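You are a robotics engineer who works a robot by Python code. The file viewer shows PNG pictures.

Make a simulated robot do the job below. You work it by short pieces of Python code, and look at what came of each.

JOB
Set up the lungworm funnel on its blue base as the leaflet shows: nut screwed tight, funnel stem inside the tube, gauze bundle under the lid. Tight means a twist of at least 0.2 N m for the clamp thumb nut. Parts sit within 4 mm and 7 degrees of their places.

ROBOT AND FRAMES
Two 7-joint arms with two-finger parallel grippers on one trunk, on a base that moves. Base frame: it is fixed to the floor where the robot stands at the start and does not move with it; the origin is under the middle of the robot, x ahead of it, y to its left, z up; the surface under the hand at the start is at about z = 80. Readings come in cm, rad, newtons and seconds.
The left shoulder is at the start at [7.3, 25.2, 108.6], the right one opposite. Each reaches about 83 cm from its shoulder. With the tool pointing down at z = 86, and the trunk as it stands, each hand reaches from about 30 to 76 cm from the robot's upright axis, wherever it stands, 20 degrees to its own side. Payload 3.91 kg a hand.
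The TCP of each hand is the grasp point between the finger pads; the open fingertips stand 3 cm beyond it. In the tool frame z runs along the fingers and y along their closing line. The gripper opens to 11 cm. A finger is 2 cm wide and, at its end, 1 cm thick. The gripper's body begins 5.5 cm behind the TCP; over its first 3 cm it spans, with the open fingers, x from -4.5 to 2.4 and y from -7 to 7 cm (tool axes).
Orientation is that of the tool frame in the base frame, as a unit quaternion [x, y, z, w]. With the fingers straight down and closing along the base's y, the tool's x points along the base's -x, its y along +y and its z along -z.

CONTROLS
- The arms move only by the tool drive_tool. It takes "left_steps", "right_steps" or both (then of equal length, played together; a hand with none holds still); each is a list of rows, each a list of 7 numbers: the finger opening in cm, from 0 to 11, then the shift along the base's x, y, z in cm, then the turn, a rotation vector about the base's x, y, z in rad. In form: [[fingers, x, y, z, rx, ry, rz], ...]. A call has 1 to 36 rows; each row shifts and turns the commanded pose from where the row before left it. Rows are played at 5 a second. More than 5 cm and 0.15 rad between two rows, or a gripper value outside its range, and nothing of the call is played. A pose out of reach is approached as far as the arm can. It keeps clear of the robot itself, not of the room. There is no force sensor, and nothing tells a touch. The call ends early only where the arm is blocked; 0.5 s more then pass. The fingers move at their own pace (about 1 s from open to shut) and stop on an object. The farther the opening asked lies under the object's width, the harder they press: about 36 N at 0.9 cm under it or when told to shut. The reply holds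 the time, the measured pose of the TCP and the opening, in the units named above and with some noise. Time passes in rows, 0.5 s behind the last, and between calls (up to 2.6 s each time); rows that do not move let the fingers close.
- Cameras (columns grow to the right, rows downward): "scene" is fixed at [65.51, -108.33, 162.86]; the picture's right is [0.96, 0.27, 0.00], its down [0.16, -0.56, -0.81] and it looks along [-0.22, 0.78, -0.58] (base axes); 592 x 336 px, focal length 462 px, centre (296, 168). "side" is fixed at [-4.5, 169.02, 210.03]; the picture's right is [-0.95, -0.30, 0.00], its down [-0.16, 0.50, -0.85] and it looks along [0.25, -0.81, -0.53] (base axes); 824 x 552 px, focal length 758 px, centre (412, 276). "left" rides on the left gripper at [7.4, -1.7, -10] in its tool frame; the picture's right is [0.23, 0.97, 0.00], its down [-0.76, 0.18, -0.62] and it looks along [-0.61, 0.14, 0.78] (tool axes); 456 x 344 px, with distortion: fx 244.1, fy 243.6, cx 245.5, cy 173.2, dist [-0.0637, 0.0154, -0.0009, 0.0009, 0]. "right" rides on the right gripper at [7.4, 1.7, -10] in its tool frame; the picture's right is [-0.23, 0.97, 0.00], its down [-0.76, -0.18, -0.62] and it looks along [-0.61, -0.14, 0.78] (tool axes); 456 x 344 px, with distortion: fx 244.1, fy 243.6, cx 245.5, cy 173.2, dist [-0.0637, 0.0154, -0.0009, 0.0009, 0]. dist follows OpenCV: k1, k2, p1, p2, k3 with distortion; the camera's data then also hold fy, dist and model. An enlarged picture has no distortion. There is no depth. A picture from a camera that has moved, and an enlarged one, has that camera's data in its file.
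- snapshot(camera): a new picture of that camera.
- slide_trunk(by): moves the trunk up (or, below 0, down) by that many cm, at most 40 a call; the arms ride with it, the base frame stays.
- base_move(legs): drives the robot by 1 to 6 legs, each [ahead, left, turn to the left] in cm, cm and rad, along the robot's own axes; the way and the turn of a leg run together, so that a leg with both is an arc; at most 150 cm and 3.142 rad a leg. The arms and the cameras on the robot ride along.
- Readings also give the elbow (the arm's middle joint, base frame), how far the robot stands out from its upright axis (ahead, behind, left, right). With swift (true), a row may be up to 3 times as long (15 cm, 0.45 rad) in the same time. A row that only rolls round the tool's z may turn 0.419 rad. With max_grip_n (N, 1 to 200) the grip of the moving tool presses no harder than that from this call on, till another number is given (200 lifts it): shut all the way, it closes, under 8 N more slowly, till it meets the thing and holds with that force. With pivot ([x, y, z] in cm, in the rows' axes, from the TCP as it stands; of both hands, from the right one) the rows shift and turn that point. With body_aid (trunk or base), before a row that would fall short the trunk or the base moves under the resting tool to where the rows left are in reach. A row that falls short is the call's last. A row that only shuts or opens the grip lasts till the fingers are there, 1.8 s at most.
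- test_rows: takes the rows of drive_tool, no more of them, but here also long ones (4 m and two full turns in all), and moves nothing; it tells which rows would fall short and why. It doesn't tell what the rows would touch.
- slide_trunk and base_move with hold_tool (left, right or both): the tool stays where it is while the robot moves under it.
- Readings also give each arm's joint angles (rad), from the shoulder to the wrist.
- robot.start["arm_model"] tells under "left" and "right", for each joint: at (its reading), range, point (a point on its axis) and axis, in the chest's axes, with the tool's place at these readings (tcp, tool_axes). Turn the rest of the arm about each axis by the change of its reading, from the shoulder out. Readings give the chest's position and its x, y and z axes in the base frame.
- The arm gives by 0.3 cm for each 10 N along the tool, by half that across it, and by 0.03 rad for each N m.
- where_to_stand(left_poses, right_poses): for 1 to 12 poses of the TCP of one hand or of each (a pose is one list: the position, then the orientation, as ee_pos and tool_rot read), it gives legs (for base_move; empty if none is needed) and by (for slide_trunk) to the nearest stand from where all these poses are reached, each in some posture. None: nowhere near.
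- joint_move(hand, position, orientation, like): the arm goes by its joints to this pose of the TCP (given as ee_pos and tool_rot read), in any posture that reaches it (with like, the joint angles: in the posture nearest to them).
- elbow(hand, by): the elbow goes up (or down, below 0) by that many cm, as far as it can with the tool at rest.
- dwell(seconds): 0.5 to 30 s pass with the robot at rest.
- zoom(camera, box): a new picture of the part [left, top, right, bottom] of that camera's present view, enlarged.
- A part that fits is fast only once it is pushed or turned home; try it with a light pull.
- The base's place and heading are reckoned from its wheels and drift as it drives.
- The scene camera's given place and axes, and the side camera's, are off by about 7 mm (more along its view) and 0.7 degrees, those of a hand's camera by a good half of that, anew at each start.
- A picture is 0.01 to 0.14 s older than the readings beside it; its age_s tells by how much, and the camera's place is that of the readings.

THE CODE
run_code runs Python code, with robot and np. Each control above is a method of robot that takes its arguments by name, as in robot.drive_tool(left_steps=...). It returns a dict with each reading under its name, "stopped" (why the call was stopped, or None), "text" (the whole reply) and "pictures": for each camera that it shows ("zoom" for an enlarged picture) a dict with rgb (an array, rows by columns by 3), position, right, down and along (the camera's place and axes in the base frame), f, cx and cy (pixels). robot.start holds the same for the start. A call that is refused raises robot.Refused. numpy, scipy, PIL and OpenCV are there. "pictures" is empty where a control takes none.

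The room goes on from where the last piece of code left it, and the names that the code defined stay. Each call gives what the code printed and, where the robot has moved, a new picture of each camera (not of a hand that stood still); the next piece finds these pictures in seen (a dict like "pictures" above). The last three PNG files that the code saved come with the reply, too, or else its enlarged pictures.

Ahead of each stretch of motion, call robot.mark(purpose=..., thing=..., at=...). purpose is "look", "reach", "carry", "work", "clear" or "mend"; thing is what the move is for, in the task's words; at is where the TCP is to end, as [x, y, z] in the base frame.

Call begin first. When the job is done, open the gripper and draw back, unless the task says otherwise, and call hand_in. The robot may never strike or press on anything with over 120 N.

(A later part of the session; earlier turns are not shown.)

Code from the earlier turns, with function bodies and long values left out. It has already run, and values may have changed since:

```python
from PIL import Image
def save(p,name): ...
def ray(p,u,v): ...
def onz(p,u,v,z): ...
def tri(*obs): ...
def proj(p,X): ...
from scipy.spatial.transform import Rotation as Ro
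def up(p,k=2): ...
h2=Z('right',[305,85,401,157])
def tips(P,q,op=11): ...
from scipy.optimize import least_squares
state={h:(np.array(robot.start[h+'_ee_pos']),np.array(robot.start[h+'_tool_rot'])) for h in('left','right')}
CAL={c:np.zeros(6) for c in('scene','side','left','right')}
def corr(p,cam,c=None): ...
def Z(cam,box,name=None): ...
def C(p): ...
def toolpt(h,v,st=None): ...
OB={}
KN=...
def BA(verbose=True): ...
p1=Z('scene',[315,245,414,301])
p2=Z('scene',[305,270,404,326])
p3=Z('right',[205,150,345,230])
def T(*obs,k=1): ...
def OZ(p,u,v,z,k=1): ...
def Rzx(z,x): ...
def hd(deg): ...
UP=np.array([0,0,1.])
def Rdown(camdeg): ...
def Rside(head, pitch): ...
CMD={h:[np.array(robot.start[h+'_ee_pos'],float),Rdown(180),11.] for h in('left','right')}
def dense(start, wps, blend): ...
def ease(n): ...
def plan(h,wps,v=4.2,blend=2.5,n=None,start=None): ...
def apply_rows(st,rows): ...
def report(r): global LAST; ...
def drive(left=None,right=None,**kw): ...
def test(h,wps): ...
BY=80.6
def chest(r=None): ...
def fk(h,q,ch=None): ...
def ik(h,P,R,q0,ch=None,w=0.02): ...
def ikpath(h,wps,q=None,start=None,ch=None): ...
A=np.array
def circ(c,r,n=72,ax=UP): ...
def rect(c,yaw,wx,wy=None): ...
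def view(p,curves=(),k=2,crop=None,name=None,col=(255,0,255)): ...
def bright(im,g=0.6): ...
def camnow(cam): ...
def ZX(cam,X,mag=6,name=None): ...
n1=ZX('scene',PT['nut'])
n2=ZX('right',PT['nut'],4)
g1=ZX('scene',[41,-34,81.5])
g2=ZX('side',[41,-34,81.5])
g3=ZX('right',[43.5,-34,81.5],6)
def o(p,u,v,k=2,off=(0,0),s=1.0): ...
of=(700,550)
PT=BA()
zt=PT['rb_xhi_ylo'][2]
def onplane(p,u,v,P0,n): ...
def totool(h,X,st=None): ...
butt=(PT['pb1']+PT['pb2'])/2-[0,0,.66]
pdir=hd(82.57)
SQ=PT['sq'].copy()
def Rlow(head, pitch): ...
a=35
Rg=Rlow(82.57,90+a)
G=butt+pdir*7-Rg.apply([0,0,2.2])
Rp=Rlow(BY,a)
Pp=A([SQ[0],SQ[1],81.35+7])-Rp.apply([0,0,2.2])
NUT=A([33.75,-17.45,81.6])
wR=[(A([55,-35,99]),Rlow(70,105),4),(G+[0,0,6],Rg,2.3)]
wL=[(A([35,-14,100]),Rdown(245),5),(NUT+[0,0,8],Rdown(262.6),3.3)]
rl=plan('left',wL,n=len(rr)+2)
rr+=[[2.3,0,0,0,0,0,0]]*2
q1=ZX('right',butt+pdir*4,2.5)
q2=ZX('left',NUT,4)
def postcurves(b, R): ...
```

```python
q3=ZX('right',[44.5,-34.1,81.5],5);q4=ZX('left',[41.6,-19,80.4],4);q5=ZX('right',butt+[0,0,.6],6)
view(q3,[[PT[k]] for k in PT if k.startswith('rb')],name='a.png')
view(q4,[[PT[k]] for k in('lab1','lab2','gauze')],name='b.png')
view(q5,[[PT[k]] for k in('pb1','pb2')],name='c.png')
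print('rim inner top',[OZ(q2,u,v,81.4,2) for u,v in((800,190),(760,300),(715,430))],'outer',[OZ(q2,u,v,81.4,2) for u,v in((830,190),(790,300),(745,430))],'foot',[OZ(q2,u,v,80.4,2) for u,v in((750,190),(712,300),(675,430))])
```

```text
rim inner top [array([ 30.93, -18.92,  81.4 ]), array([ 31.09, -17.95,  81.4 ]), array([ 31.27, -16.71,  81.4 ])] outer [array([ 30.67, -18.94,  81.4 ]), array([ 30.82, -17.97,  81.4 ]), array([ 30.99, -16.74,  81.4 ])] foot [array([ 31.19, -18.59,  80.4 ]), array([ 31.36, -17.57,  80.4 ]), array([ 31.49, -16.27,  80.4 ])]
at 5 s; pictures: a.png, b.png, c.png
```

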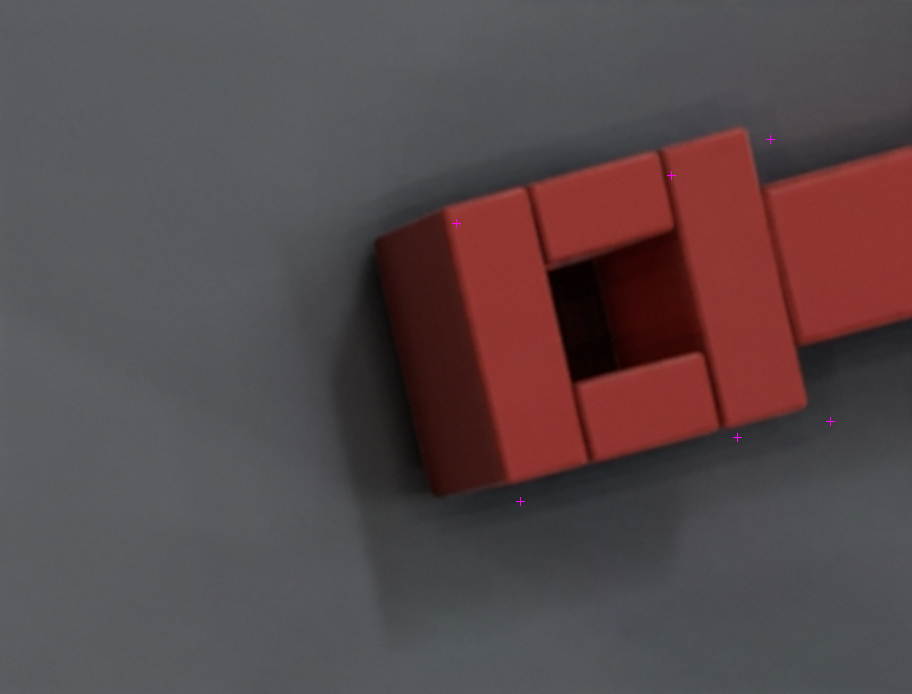

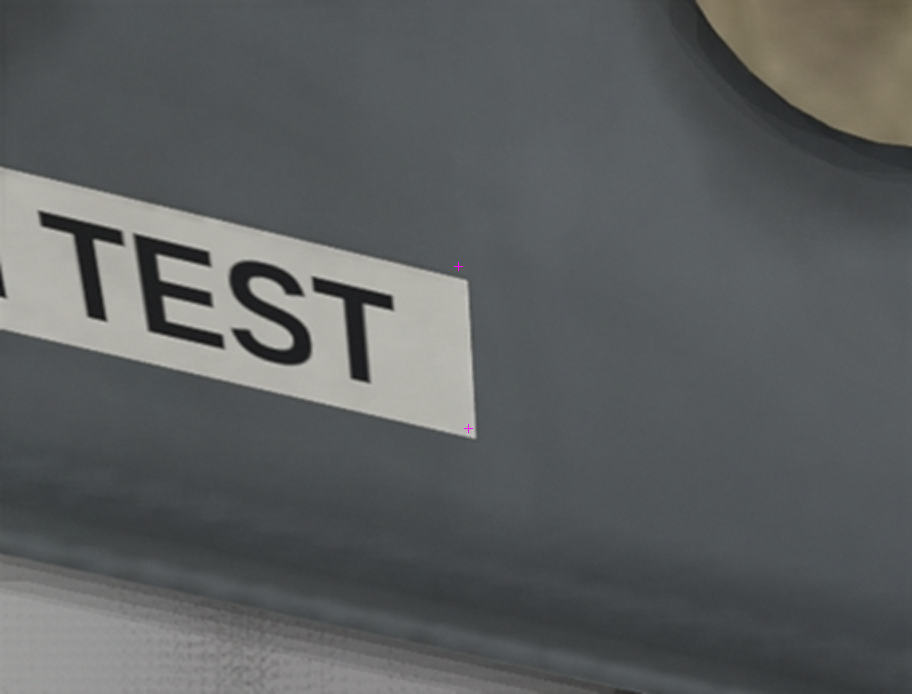

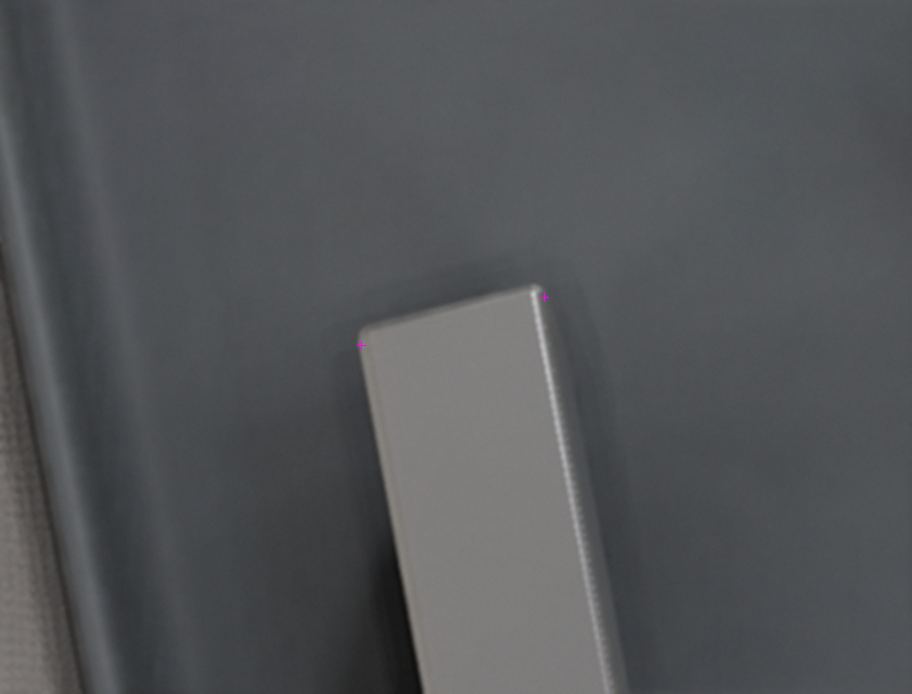

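```python
OB['rb_xhi_ylo'].append(o(q3,444,208));OB['rb_xhi_yhi'].append(o(q3,508,484));OB['rb_xlo_ylo'].append(o(q3,746,127));OB['rb_xlo_yhi'].append(o(q3,808,407))
OB['barj_lo']=OB['barj_lo'][:2]
OB['lab1'].append(o(q4,476,438));OB['lab2'].append(o(q4,468,280));OB['nut'].append(o(q2,457,335))
OB['pb1'].append(o(q5,541,284,s=1.5));OB['pb2'].append(o(q5,358,330,s=1.5))
def BA(verbose=False):
    cams=list(CAL);names=list(OB)
    X0=[tri(*[(C(o_[0]),o_[1],o_[2]) for o_ in OB[n]])[0] for n in names]
    key=lambda p:(p['cam'],)+tuple(np.round(A(p['position'])/.5).astype(int))
    gs=[]
    def grp(p):
        if p['cam'] in('scene','side'):return -1
        for i,(c,pos,al) in enumerate(gs):
            if c==p['cam'] and np.linalg.norm(pos-p['position'])<.25 and np.linalg.norm(al-p['along'])<.01:return i
        gs.append((p['cam'],A(p['position']),A(p['along'])));return len(gs)-1
    def pk(p):
        M=A([p['right'],p['down'],p['along']],float).T;U,_,Vt=np.linalg.svd(M);return A(p['position'],float),U@Vt
    obs=[(i,cams.index(o_[0]['cam']),grp(o_[0]),*pk(o_[0]),o_[0]['f'],o_[0]['cx'],o_[0]['cy'],o_[1],o_[2],o_[3] if len(o_)>3 else 1.5) for i,n in enumerate(names) for o_ in OB[n]]
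    obs+=[(len(names)+j,cams.index(p['cam']),-1,*pk(p),p['f'],p['cx'],p['cy'],u,v,s) for j,(p,u,v,X,s) in enumerate(KN)]
    I,Ci,Gi,POS,M,F,CX,CY,U,V,S=[A(t) for t in zip(*obs)];XK=A([k[3] for k in KN]);ng=len(gs);npt=len(names)
    sc_=A([A([.7,.7,1.5,.012,.012,.012])*(1 if c in('scene','side') else .6) for c in cams]);sg=A([.03]*3+[.001]*3)
    def res(x,raw=False):
        cs=x[:24].reshape(4,6);g=np.vstack([x[24:24+6*ng].reshape(-1,6),np.zeros(6)]);X=np.vstack([x[24+6*ng:].reshape(-1,3),XK])
        c=cs[Ci]+g[Gi];Y=np.einsum('nji,nj->ni',M,X[I]-POS)-c[:,:3];Y=Ro.from_rotvec(c[:,3:]).inv().apply(Y)
        e=np.stack([CX+F*Y[:,0]/Y[:,2]-U,CY+F*Y[:,1]/Y[:,2]-V],1)
        if raw:return e
        return np.r_[(e/S[:,None]).ravel(),(cs/sc_).ravel(),(g[:-1]/sg).ravel()]
    s=least_squares(res,np.concatenate([CAL[c] for c in cams]+[np.zeros(6*ng)]+X0),loss='soft_l1',f_scale=2,x_scale='jac')
    for i,c in enumerate(cams): CAL[c]=s.x[6*i:6*i+6];print(c,CAL[c][:3].round(2),np.degrees(CAL[c][3:]).round(2))
    e=res(s.x,True);X=s.x[24+6*ng:].reshape(-1,3)
    for i in range(ng):print('view',gs[i][0],gs[i][1],s.x[24+6*i:27+6*i].round(2),np.degrees(s.x[27+6*i:30+6*i]).round(2))
    for i,n in enumerate(names):
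        if verbose is True or (verbose and n in verbose):print(n,X[i].round(2),[(cams[c],e_.round(1).tolist()) for c,e_ in zip(Ci[I==i],e[I==i])])
    print('kn',e[I>=npt].round(1).tolist())
    return dict(zip(names,X))
PT=BA(True)
```

```text
scene [-0.23 -0.31  0.53] [ 0.94 -0.29  0.11]
side [ 0.17 -0.54 -0.01] [ 0.22 -0.1   0.56]
left [-0.01  0.22  1.31] [-0.36 -0.28 -0.09]
right [-0.12  0.16 -0.47] [0.05 0.48 0.32]
view left [ 35.48   3.71 120.69] [0.   0.01 0.01] [-0.02  0.    0.  ]
view right [ 28.66 -32.47 112.31] [-0.02 -0.   -0.01] [ 0.01 -0.03 -0.02]
view left [ 34.34 -24.68  99.51] [-0.   -0.01 -0.01] [ 0.02 -0.01  0.  ]
view right [ 57.47 -34.72 102.23] [ 0.01  0.05 -0.01] [-0.04  0.02  0.03]
c00 [40.71 10.03 81.28] [('scene', [-0.6, 0.6]), ('side', [1.7, -0.1]), ('left', [0.5, 2.4])]
c10 [51.43  8.4  81.33] [('scene', [-0.2, -0.2]), ('side', [-0.7, -0.1]), ('left', [-0.2, -0.6])]
c11 [54.23 24.99 81.35] [('scene', [-0.1, 0.2]), ('side', [-0.1, -0.1]), ('left', [0.2, 0.0])]
c01 [43.56 26.75 81.29] [('scene', [-0.0, -0.4]), ('side', [-0.6, -0.0]), ('left', [-0.2, -0.7])]
round [46.9  14.09 84.32] [('scene', [0.7, -0.1]), ('side', [0.3, 0.0]), ('left', [-0.0, -0.3])]
sq [48.22 21.93 85.58] [('scene', [-0.1, -0.0]), ('side', [0.2, 0.1]), ('left', [-0.1, 0.3])]
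nut [ 33.76 -17.49  81.67] [('scene', [0.4, 0.1]), ('right', [0.0, 0.2]), ('left', [0.3, 0.0])]
gauze [ 37.45 -23.02  82.3 ] [('scene', [-0.1, 0.0]), ('right', [0.1, 0.1])]
ftip [ 45.92 -25.5   91.39] [('scene', [0.2, 0.0]), ('right', [0.1, 0.6]), ('side', [0.7, 0.4])]
sieve [ 53.9  -32.27  83.36] [('scene', [-0.0, 0.0]), ('right', [0.0, 0.0])]
tube [ 51.57 -42.8   90.22] [('scene', [0.3, -0.0]), ('right', [-0.0, -0.4]), ('side', [0.2, -0.3])]
lid [ 43.76 -43.17  82.59] [('scene', [-0.2, -0.0]), ('right', [0.0, 0.8]), ('side', [0.4, 0.6])]
rb_xhi_ylo [ 45.69 -35.48  81.44] [('scene', [-0.9, 0.2]), ('side', [0.6, -0.2]), ('right', [0.3, 0.4]), ('right', [-0.2, 0.1])]
rb_xhi_yhi [ 45.83 -33.03  81.44] [('scene', [-0.1, -0.3]), ('side', [0.3, -0.4]), ('right', [-0.5, -0.1]), ('right', [-0.1, 0.4])]
rb_xlo_ylo [ 43.25 -35.31  81.43] [('scene', [-0.1, 0.9]), ('side', [-0.3, 0.7]), ('right', [0.1, 0.5]), ('right', [0.4, 0.1])]
rb_xlo_yhi [ 43.41 -32.88  81.44] [('scene', [0.8, -0.2]), ('side', [-0.9, 0.3]), ('right', [-0.6, -0.3]), ('right', [0.3, 0.0])]
rb_bot [ 43.27 -35.31  80.27] [('scene', [0.1, -0.1]), ('right', [-0.1, -0.0])]
rb_bot2 [ 43.4  -32.89  80.36] [('side', [-0.5, -0.3]), ('right', [-0.0, -0.2])]
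barj_lo [ 40.15 -34.61  81.42] [('scene', [0.2, -0.1]), ('right', [-0.1, -0.1])]
barj_hi [ 40.27 -33.21  81.42] [('scene', [0.4, -0.2]), ('right', [-0.2, -0.2])]
lab1 [ 41.76 -18.12  80.3 ] [('scene', [0.2, -0.1]), ('right', [-0.0, -0.3]), ('left', [-0.1, -0.1])]
lab2 [ 41.56 -19.51  80.33] [('scene', [-0.2, 0.4]), ('right', [0.7, -0.3]), ('left', [-0.2, -0.2])]
pb1 [ 57.52 -42.92  82.4 ] [('scene', [-0.3, -0.0]), ('right', [0.2, -0.0]), ('right', [-0.3, 0.0])]
pb2 [ 58.85 -43.08  82.42] [('scene', [-0.3, 0.1]), ('right', [0.1, 0.2]), ('right', [-0.1, 0.1])]
ps1 [ 59.6  -27.17  82.45] [('scene', [-0.1, 0.1]), ('right', [0.1, 0.1])]
kn [[-0.1, -2.6], [-1.2, -1.0], [1.4, -4.1], [0.3, 0.7], [-0.0, -1.9], [-0.4, -0.5], [0.6, -2.1], [1.8, 6.4], [-0.2, -3.5], [-2.9, 2.2], [6.4, -3.9], [5.4, -0.1], [-3.1, -1.1], [-3.6, -3.8]]
at 5 s; pictures: none, as the robot has not moved
```

```python
def bias(h): return state[h][0]-CMD[h][0]
def rbias(h): return Ro.from_quat(state[h][1])*CMD[h][1].inv()
def tgt(h,P,R,g): return (A(P,float)-bias(h),rbias(h).inv()*R,g)
butt=(PT['pb1']+PT['pb2'])/2-[0,0,.66];G=butt+pdir*7-Rg.apply([0,0,2.2])
NUT=PT['nut'].copy();GN=A([NUT[0],NUT[1],80.62+3])+hd(-7.4)*.18
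robot.mark(purpose='reach',thing='post (right hand) and clamp thumb nut (left hand)',at=G.round(1).tolist())
r=drive(left=plan('left',[tgt('left',GN,Rdown(262.6),3.3)],n=7),right=plan('right',[tgt('right',G,Rg,2.3)],n=7))
print('miss',state['left'][0]-GN,state['right'][0]-G)
w1=ZX('left',NUT,3,'a.png');w2=ZX('scene',butt+pdir*7,6,'b.png')
```

```text
left [ 34.   -17.56  83.64] err [-0.08  0.09 -0.09] [-0.003  0.003 -0.005] open 3.31 q [1.899, -0.281, -1.578, 1.506, -1.773, 1.607, 0.082] elb [37.78, 13.01, 102.21]
right [ 59.35 -34.95  83.45] err [ 0.02 -0.17  0.11] [ 0.003  0.002 -0.001] open 2.35 q [2.142, 0.578, -1.936, 1.318, 1.299, -1.717, -0.684] elb [36.57, -41.13, 108.51]
t 7.0 stopped None chest [5.71, -0.01, 109.6]
miss [ 0.05769103 -0.0460711   0.02      ] [ 0.09714405 -0.14591161 -0.09875143]
at 7 s; pictures: scene, right, left, side, a.png, b.png
```

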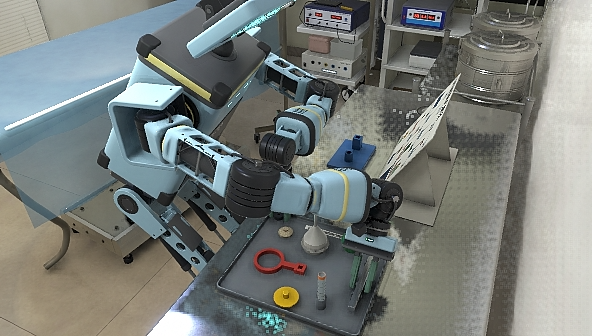

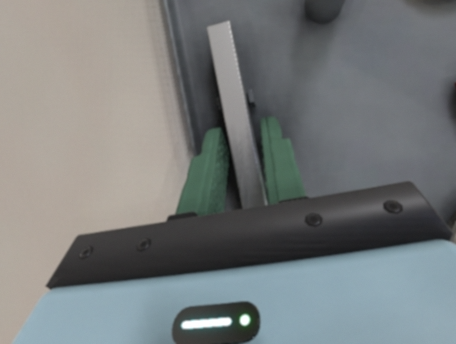

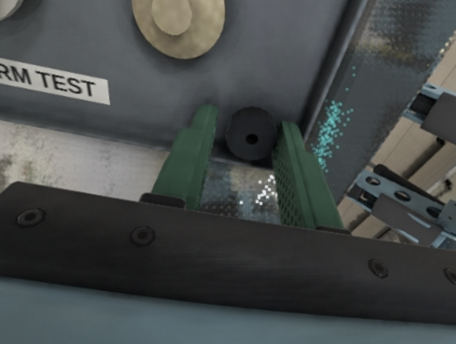

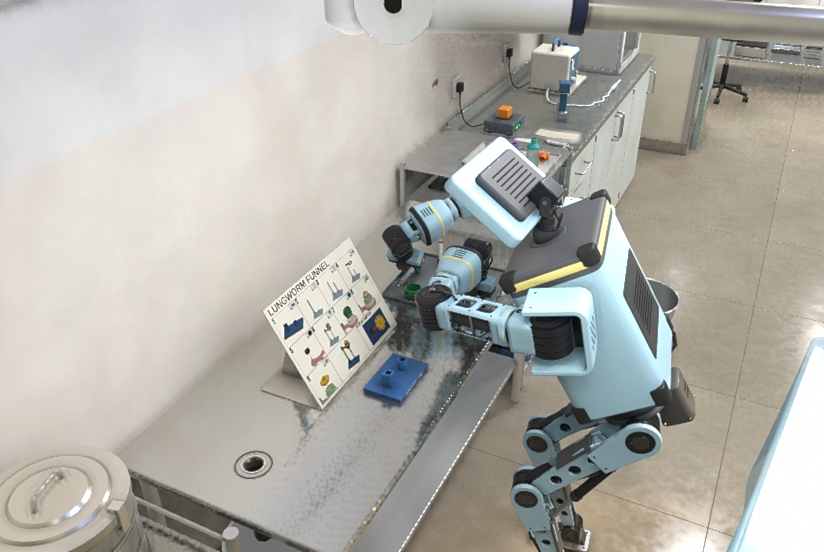

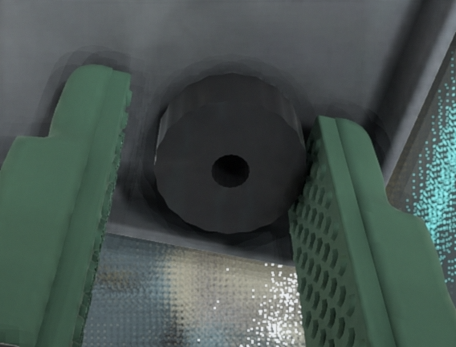

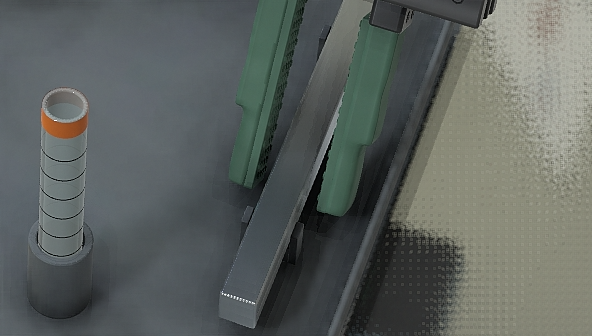

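```python
for i in range(5):
    s_=robot.snapshot(camera='right');p=s_['pictures']['right'];print([k for k in s_ if k not in('text','pictures','stopped')],p['position'],p['along'],s_.get('right_ee_pos'))
print(s_['text'])
print(seen['right']['position'],camnow('right')['position'],seen['right']['along'],camnow('right')['along'])
print(r['text'])
```

```text
['taken'] [ 57.42 -35.03  95.9 ] [ 0.145   0.0295 -0.989 ] None
['taken'] [ 57.42 -35.03  95.9 ] [ 0.145   0.0295 -0.989 ] None
['taken'] [ 57.42 -35.03  95.9 ] [ 0.145   0.0295 -0.989 ] None
['taken'] [ 57.42 -35.03  95.9 ] [ 0.145   0.0295 -0.989 ] None
['taken'] [ 57.42 -35.03  95.9 ] [ 0.145   0.0295 -0.989 ] None
taken
[ 57.42 -35.03  95.9 ] [ 57.6483924  -35.05391044  95.88960346] [ 0.145   0.0295 -0.989 ] [ 0.14373778  0.02869454 -0.98927535]
clock: 7.0
left_ee_pos: [34.0, -17.56, 83.64]
left_tool_rot: [-0.659, 0.752, 0.0, -0.001]
left_opening: 3.31
left_joint angles: [1.899, -0.281, -1.578, 1.506, -1.773, 1.607, 0.082]
left_elbow: [37.78, 13.01, 102.21]
right_ee_pos: [59.35, -34.95, 83.45]
right_tool_rot: [-0.628, 0.718, -0.197, -0.227]
right_opening: 2.35
right_joint angles: [2.142, 0.578, -1.936, 1.318, 1.299, -1.717, -0.684]
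right_elbow: [36.57, -41.13, 108.51]
left joints allow a turn about the tool's z of: [1.571, -2.967]
right joints allow a turn about the tool's z of: [3.84, -2.269]
trunk travel left (down, up): [-35.0, 16.4]
robot x, y, heading: [0.36, 0.13, -0.006]
stands out: [66.3, 30.6, 32.0, 48.8]
chest position: [5.71, -0.01, 109.6]
chest axes: [[0.8598, 0.0, -0.5107], [0.0, 1.0, 0.0], [0.5107, 0.0, 0.8598]]
at 7 s; pictures: none, as the robot has not moved
```

```python
w3=ZX('right',butt+pdir*3,2)
a_=view(w3,postcurves(butt,Rzx(pdir,UP)),name='a.png')
Image.fromarray(bright(view(w1,[circ(NUT,1.33),circ(NUT,.33)]))).save('b.png')
def tipcurves(h,op,P=None,R=None):
    P=state[h][0] if P is None else P;R=R or Ro.from_quat(state[h][1])
    return [P+R.apply(A([[1,s*op/2,-1],[1,s*op/2,3],[-1,s*op/2,3],[-1,s*op/2,-1]])) for s in(-1,1)]
view(w2,tipcurves('right',2.35)+postcurves(butt,Rzx(pdir,UP)),name='c.png')
print(w1['position'],camnow('left')['position'],CMD['left'][0],CMD['right'][0])
```

```text
[ 34.79 -25.08  93.82] [ 34.72908442 -25.10592203  93.6488709 ] [ 34.08230897 -17.6539289   83.73      ] [ 59.32906673 -34.78302462  83.33840402]
at 7 s; pictures: a.png, b.png, c.png
```

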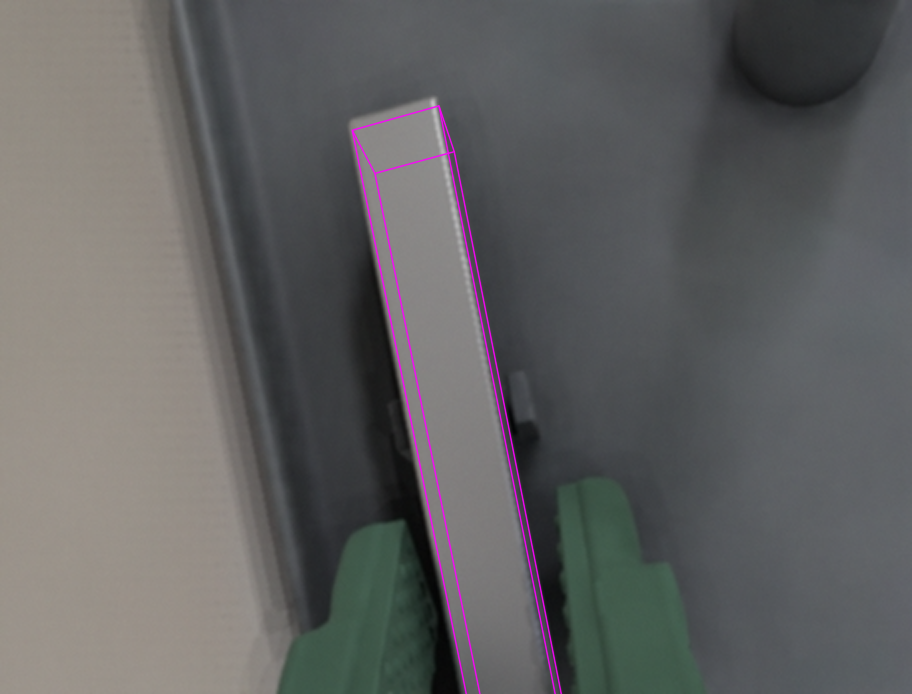

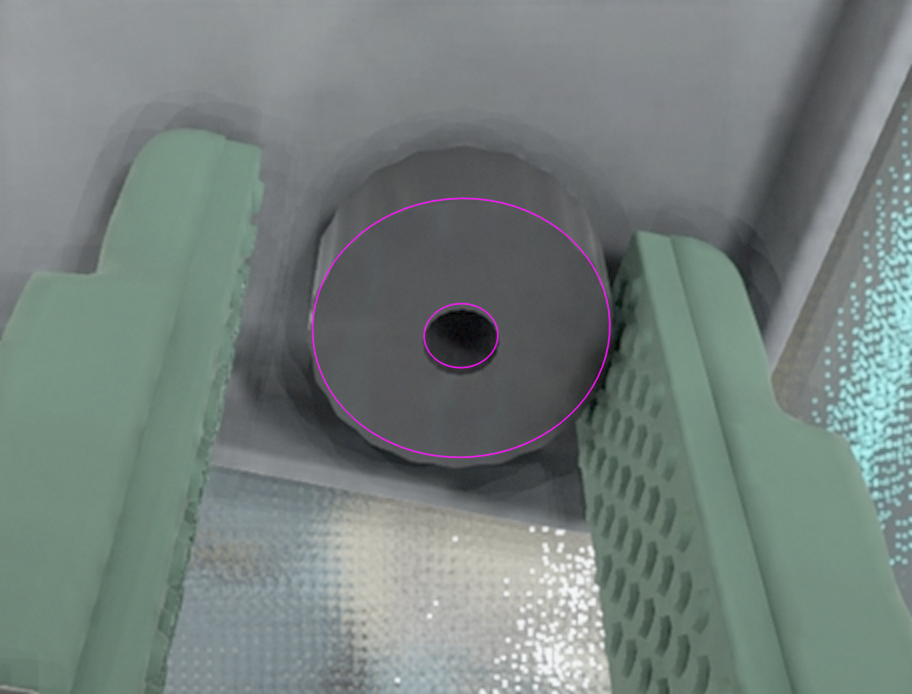

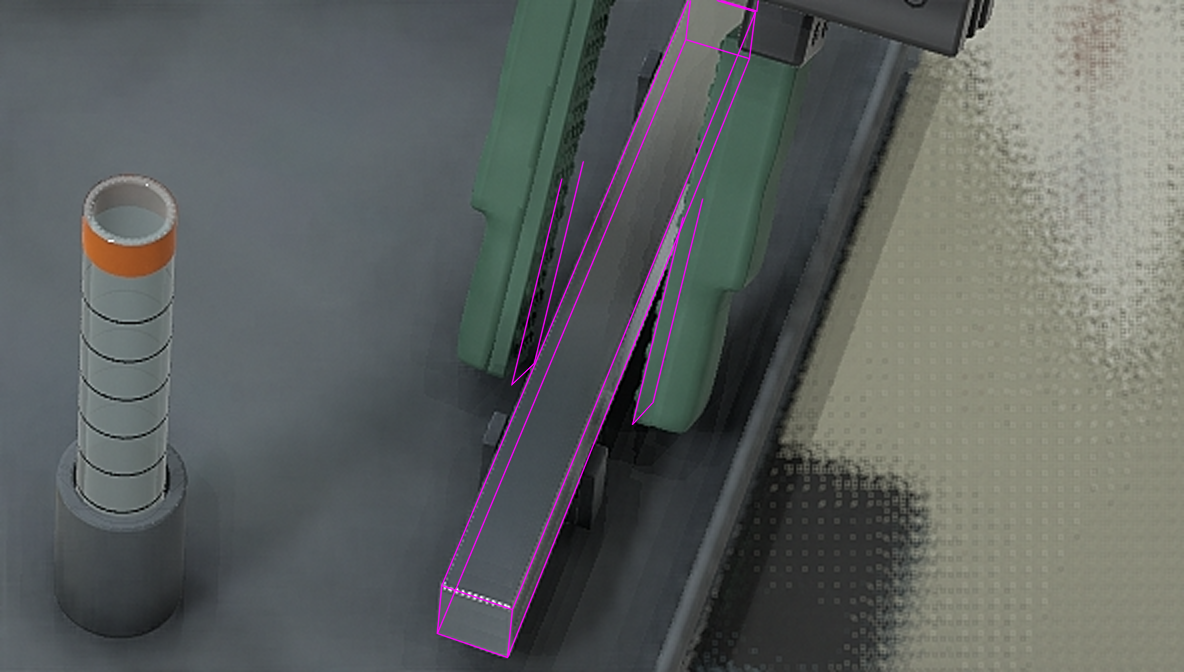

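```python
print('butt corner from hover',OZ(q5,541,284,82.41,2),OZ(q5,358,330,82.41,2),' now',OZ(w3,436,97,82.41,2),OZ(w3,349,121,82.41,2))
print('nut hole from hover',OZ(q2,457,335,81.6,2),' now',OZ(w1,461,341,81.6,2))
MOUNT={'left':[],'right':[]}
def camframe(p):
    M=A([p['right'],p['down'],p['along']],float).T;U,_,Vt=np.linalg.svd(M);return A(p['position'],float),Ro.from_matrix(U@Vt)
def addmount(h,p,P,q):
    c,Rc=camframe(p);R=Ro.from_quat(q);MOUNT[h].append((R.inv().apply(c-P),R.inv()*Rc))
for h in('left','right'): addmount(h,robot.start['pictures'][h],A(robot.start[h+'_ee_pos']),robot.start[h+'_tool_rot'])
addmount('left',w1,*state['left']);addmount('right',w3,*state['right'])
robot.mark(purpose='reach',thing='post (right hand) and clamp thumb nut (left hand)',at=G.round(1).tolist())
r=drive(left=[[0,0,0,0,0,0,0]],right=[[0,0,0,0,0,0,0]])
print(r['pictures'].keys())
for h in('left','right'):
    p=r['pictures'][h];addmount(h,p,*state[h]);print(h,p['position'],p['along'],[m[0].round(2) for m in MOUNT[h]])
```

```text
butt corner from hover [ 57.52 -42.97  82.41] [ 58.85 -43.14  82.41]  now [ 57.52 -43.03  82.41] [ 58.84 -43.21  82.41]
nut hole from hover [ 33.76 -17.44  81.6 ]  now [ 33.75 -17.4   81.6 ]
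left [ 34.   -17.57  83.63] err [-0.08  0.08 -0.1 ] [-0.003  0.003  0.005] open 2.59 q [1.899, -0.283, -1.578, 1.506, -1.773, 1.607, 0.093] elb [37.78, 13.01, 102.21]
right [ 59.35 -34.96  83.45] err [ 0.02 -0.18  0.11] [ 0.001  0.003 -0.003] open 1.34 q [2.142, 0.578, -1.936, 1.318, 1.299, -1.717, -0.684] elb [36.57, -41.13, 108.51]
t 7.5 stopped None chest [5.71, -0.01, 109.6]
dict_keys([])
Traceback (most recent call last):
  File "code24", line 15, in <module>
    p=r['pictures'][h];addmount(h,p,*state[h]);print(h,p['position'],p['along'],[m[0].round(2) for m in MOUNT[h]])
      ~~~~~~~~~~~~~^^^
KeyError: 'left'
at 8 s; pictures: scene, right, left, side
```

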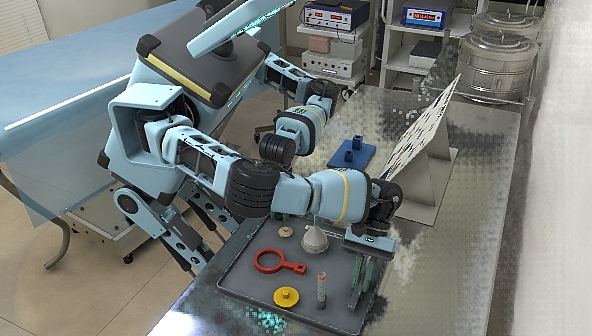

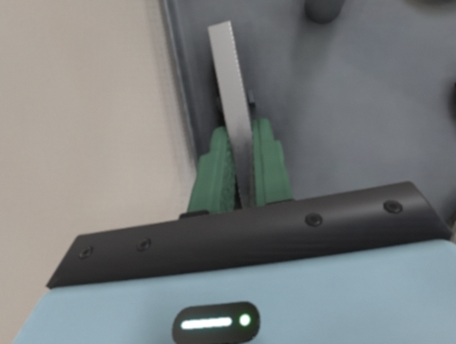

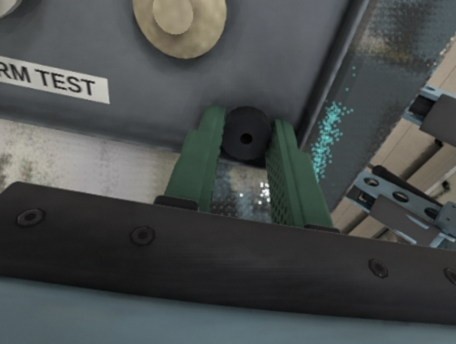

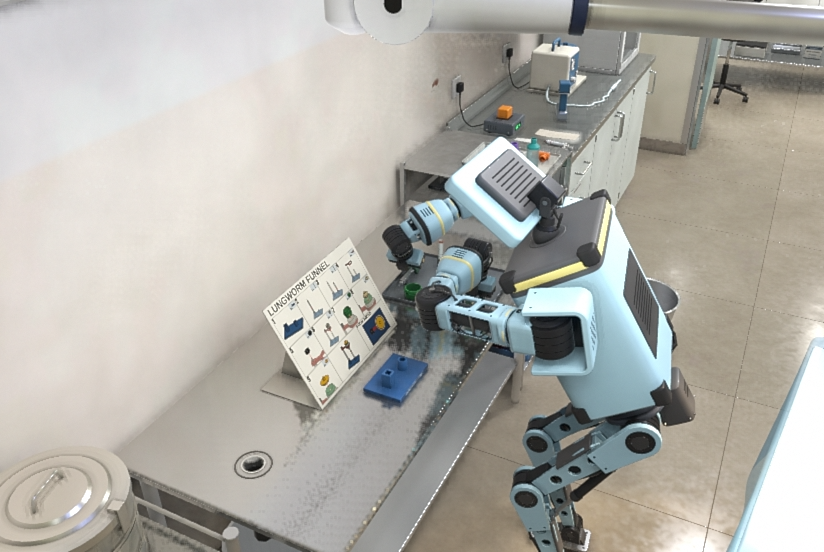

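```python
i1=ZX('right',butt+[0,0,.6],6);i2=ZX('left',NUT,5)
print('right cam',i1['position'],i1['along'],'left cam',i2['position'],i2['along'])
view(i1,postcurves(butt,Rzx(pdir,UP)),name='a.png');Image.fromarray(bright(view(i2))).save('b.png')
SQ=PT['sq'].copy();RD=PT['round'].copy()
e=(PT['c01']-PT['c00']+PT['c11']-PT['c10']);print('base yaw',np.degrees(np.arctan2(e[1],e[0])),np.degrees(np.arctan2(*(SQ-RD)[[1,0]])))
BY=80.4;Rp=Rlow(BY,35);Pp=A([SQ[0],SQ[1],81.3+7])-Rp.apply([0,0,2.2])
wL=[(CMD['left'][0]+[0,0,5],CMD['left'][1],0),(A([36,-8,98]),Rdown(268),0),(A([38,18,103]),Rside(-65,60),0),(A([35,31,104]),Rside(-50,30),0)]
wR=[(CMD['right'][0]+[0,0,5],CMD['right'][1],0),(A([55,-22,99]),Rlow(82,90),0),(A([49,3,99]),Rlow(81,45),0),(Pp+[0,0,5.4],Rp,0)]
ikpath('left',wL);ikpath('right',wR)
rl=plan('left',wL,v=4.4);rr=plan('right',wR,v=4.2);print(len(rl),len(rr))
n=max(len(rl),len(rr)+2);rr=[[0]*7]*(n-len(rr))+rr;rl=rl+[[0]*7]*(n-len(rl))
print(n,robot.test_rows(left_steps=rl[:36],right_steps=rr[:36])['text'])
```

```text
right cam [ 57.41 -35.04  95.9 ] [ 0.1451  0.0296 -0.9889] left cam [ 34.89 -24.99  93.66] [-0.0666  0.6185 -0.783 ]
base yaw 80.38413576045738 80.44874944195652
left [ 34.1 -17.7  88.7] err 0.0 q [ 1.97 -0.29 -1.49  1.52 -1.7   1.68  0.11] elb [ 38.  13. 105.] wr [ 34. -18. 108.]
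left [36 -8 98] err 0.0 q [ 2.09 -0.03 -1.3   1.8  -1.53  1.84  0.22] elb [ 41.  21. 109.] wr [ 36.  -8. 117.]
left [ 38  18 103] err 0.0 q [ 1.81  1.04 -0.79  2.41 -1.39  1.52  0.22] elb [ 26.  53. 105.] wr [ 34.  27. 119.]
left [ 35  31 104] err 0.36 q [ 2.97  2.02 -2.    2.51 -1.19  1.05 -0.28] elb [ 1. 56. 99.] wr [ 24.  44. 114.]
right [ 59.3 -34.8  88.3] err 0.0 q [ 2.22  0.6  -1.91  1.36  1.33 -1.79 -0.71] elb [ 36. -42. 111.] wr [ 61. -24. 104.]
right [ 55 -22  99] err 0.0 q [ 2.31  0.7  -1.59  1.62  1.73 -1.68 -0.51] elb [ 34. -44. 114.] wr [ 55. -22. 118.]
right [49  3 99] err 0.0 q [ 2.06  0.53 -1.4   1.89  1.63 -0.94 -0.06] elb [ 38. -39. 108.] wr [ 47. -10. 112.]
right [47.9 20.2 95. ] err 0.0 q [ 1.95  0.1  -1.48  1.62  1.29 -0.7   0.16] elb [ 40. -26. 104.] wr [ 45.   5. 106.]
18 20
22 every row is in reach
at 8 s; pictures: scene, side, a.png, b.png
```

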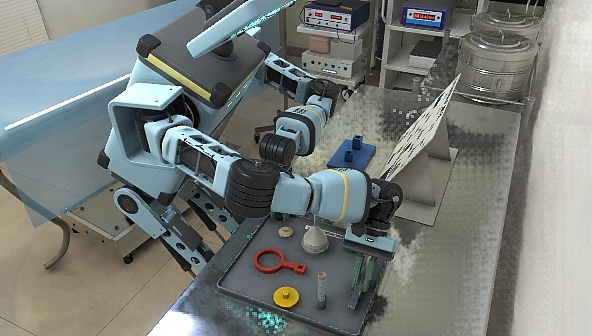

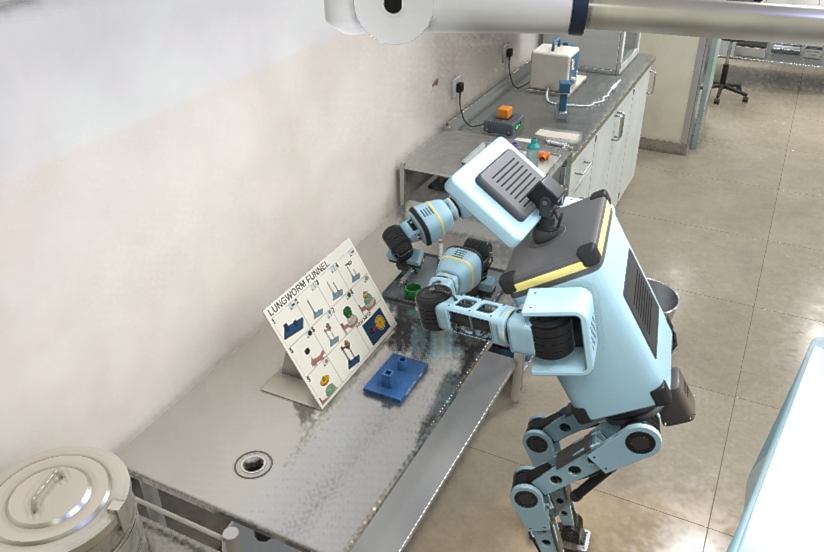

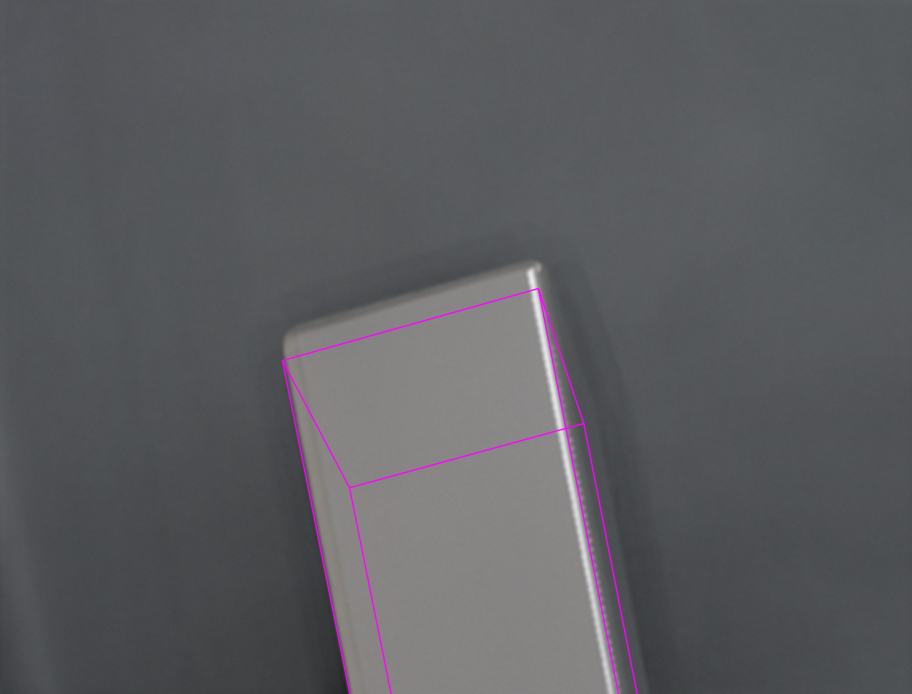

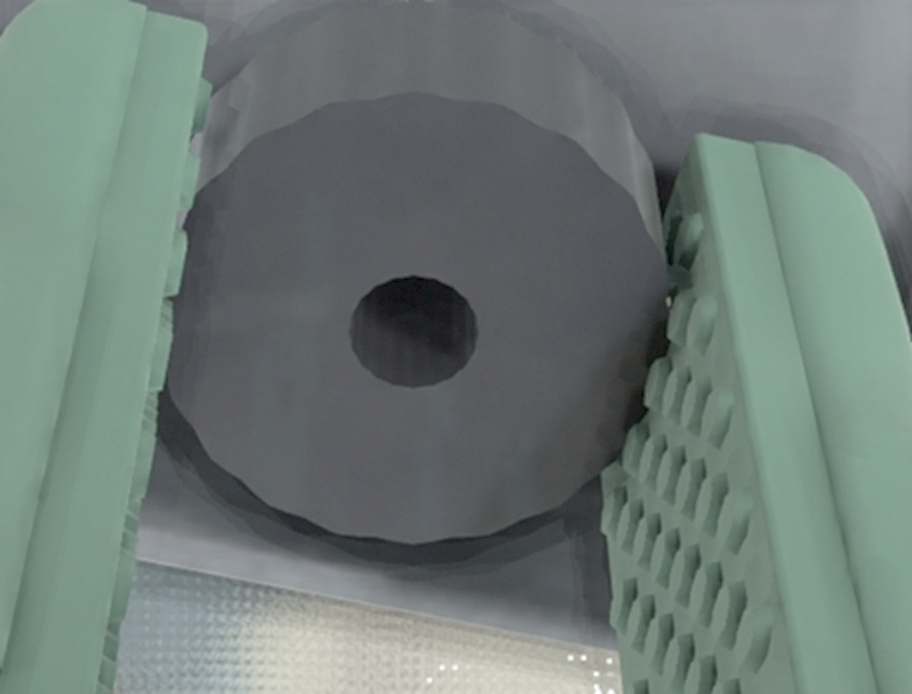

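```python
wL=[(CMD['left'][0]+[0,0,5],CMD['left'][1],0),(A([37,-6,99]),Rdown(240),0),(A([38,16,105]),Rlow(20,78),0),(A([35,29,107]),Rlow(5,66),0)]
ikpath('left',wL)
rl=plan('left',wL,v=4.2);rr=plan('right',wR,v=4.2);print(len(rl),len(rr))
n=max(len(rl),len(rr)+2);rr=[[0]*7]*(n-len(rr))+rr;rl=rl+[[0]*7]*(n-len(rl))
t=robot.test_rows(left_steps=rl,right_steps=rr)['text'];print(n,t)
if t.startswith('every row'):
    robot.mark(purpose='carry',thing='post',at=(Pp+[0,0,5.4]).round(1).tolist())
    r=drive(left=rl,right=rr)
    X=SQ+[0,0,.5]
    k1=ZX('right',X,4);k2=ZX('side',X);k3=ZX('left',X,6)
    view(k1,name='a.png');view(k2,k=4,crop=(1148,704,2148,1504),name='b.png');view(k3,name='c.png')
```

```text
left [ 34.1 -17.7  88.7] err 0.0 q [ 1.97 -0.29 -1.49  1.52 -1.7   1.68  0.11] elb [ 38.  13. 105.] wr [ 34. -18. 108.]
left [37 -6 99] err 0.0 q [ 2.1   0.03 -1.28  1.82 -1.5   1.85 -0.29] elb [ 41.  23. 109.] wr [ 37.  -6. 118.]
left [ 38  16 105] err 0.0 q [ 2.18  0.65 -1.1   2.27 -1.38  2.01 -1.17] elb [ 35.  43. 112.] wr [ 34.  15. 124.]
left [ 35  29 107] err 0.03 q [ 2.17  1.21 -0.9   2.51 -1.38  1.9  -1.78] elb [ 21.  56. 111.] wr [ 27.  28. 124.]
17 20
22 every row is in reach
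left [ 35.03  28.95 106.95] err [ 0.03 -0.05 -0.05] [-0.     0.004  0.001] open 2.59 q [2.436, 1.269, -1.211, 2.51, -1.37, 1.787, -1.806] elb [18.81, 56.26, 113.72]
right [47.96 20.29 94.88] err [ 0.04  0.13 -0.08] [-0.     0.005 -0.002] open 1.34 q [1.955, 0.094, -1.484, 1.609, 1.295, -0.698, 0.161] elb [40.4, -25.5, 103.72]
t 12.5 stopped None chest [5.71, -0.02, 109.63]
at 12 s; pictures: scene, right, left, side, a.png, b.png, c.png
```

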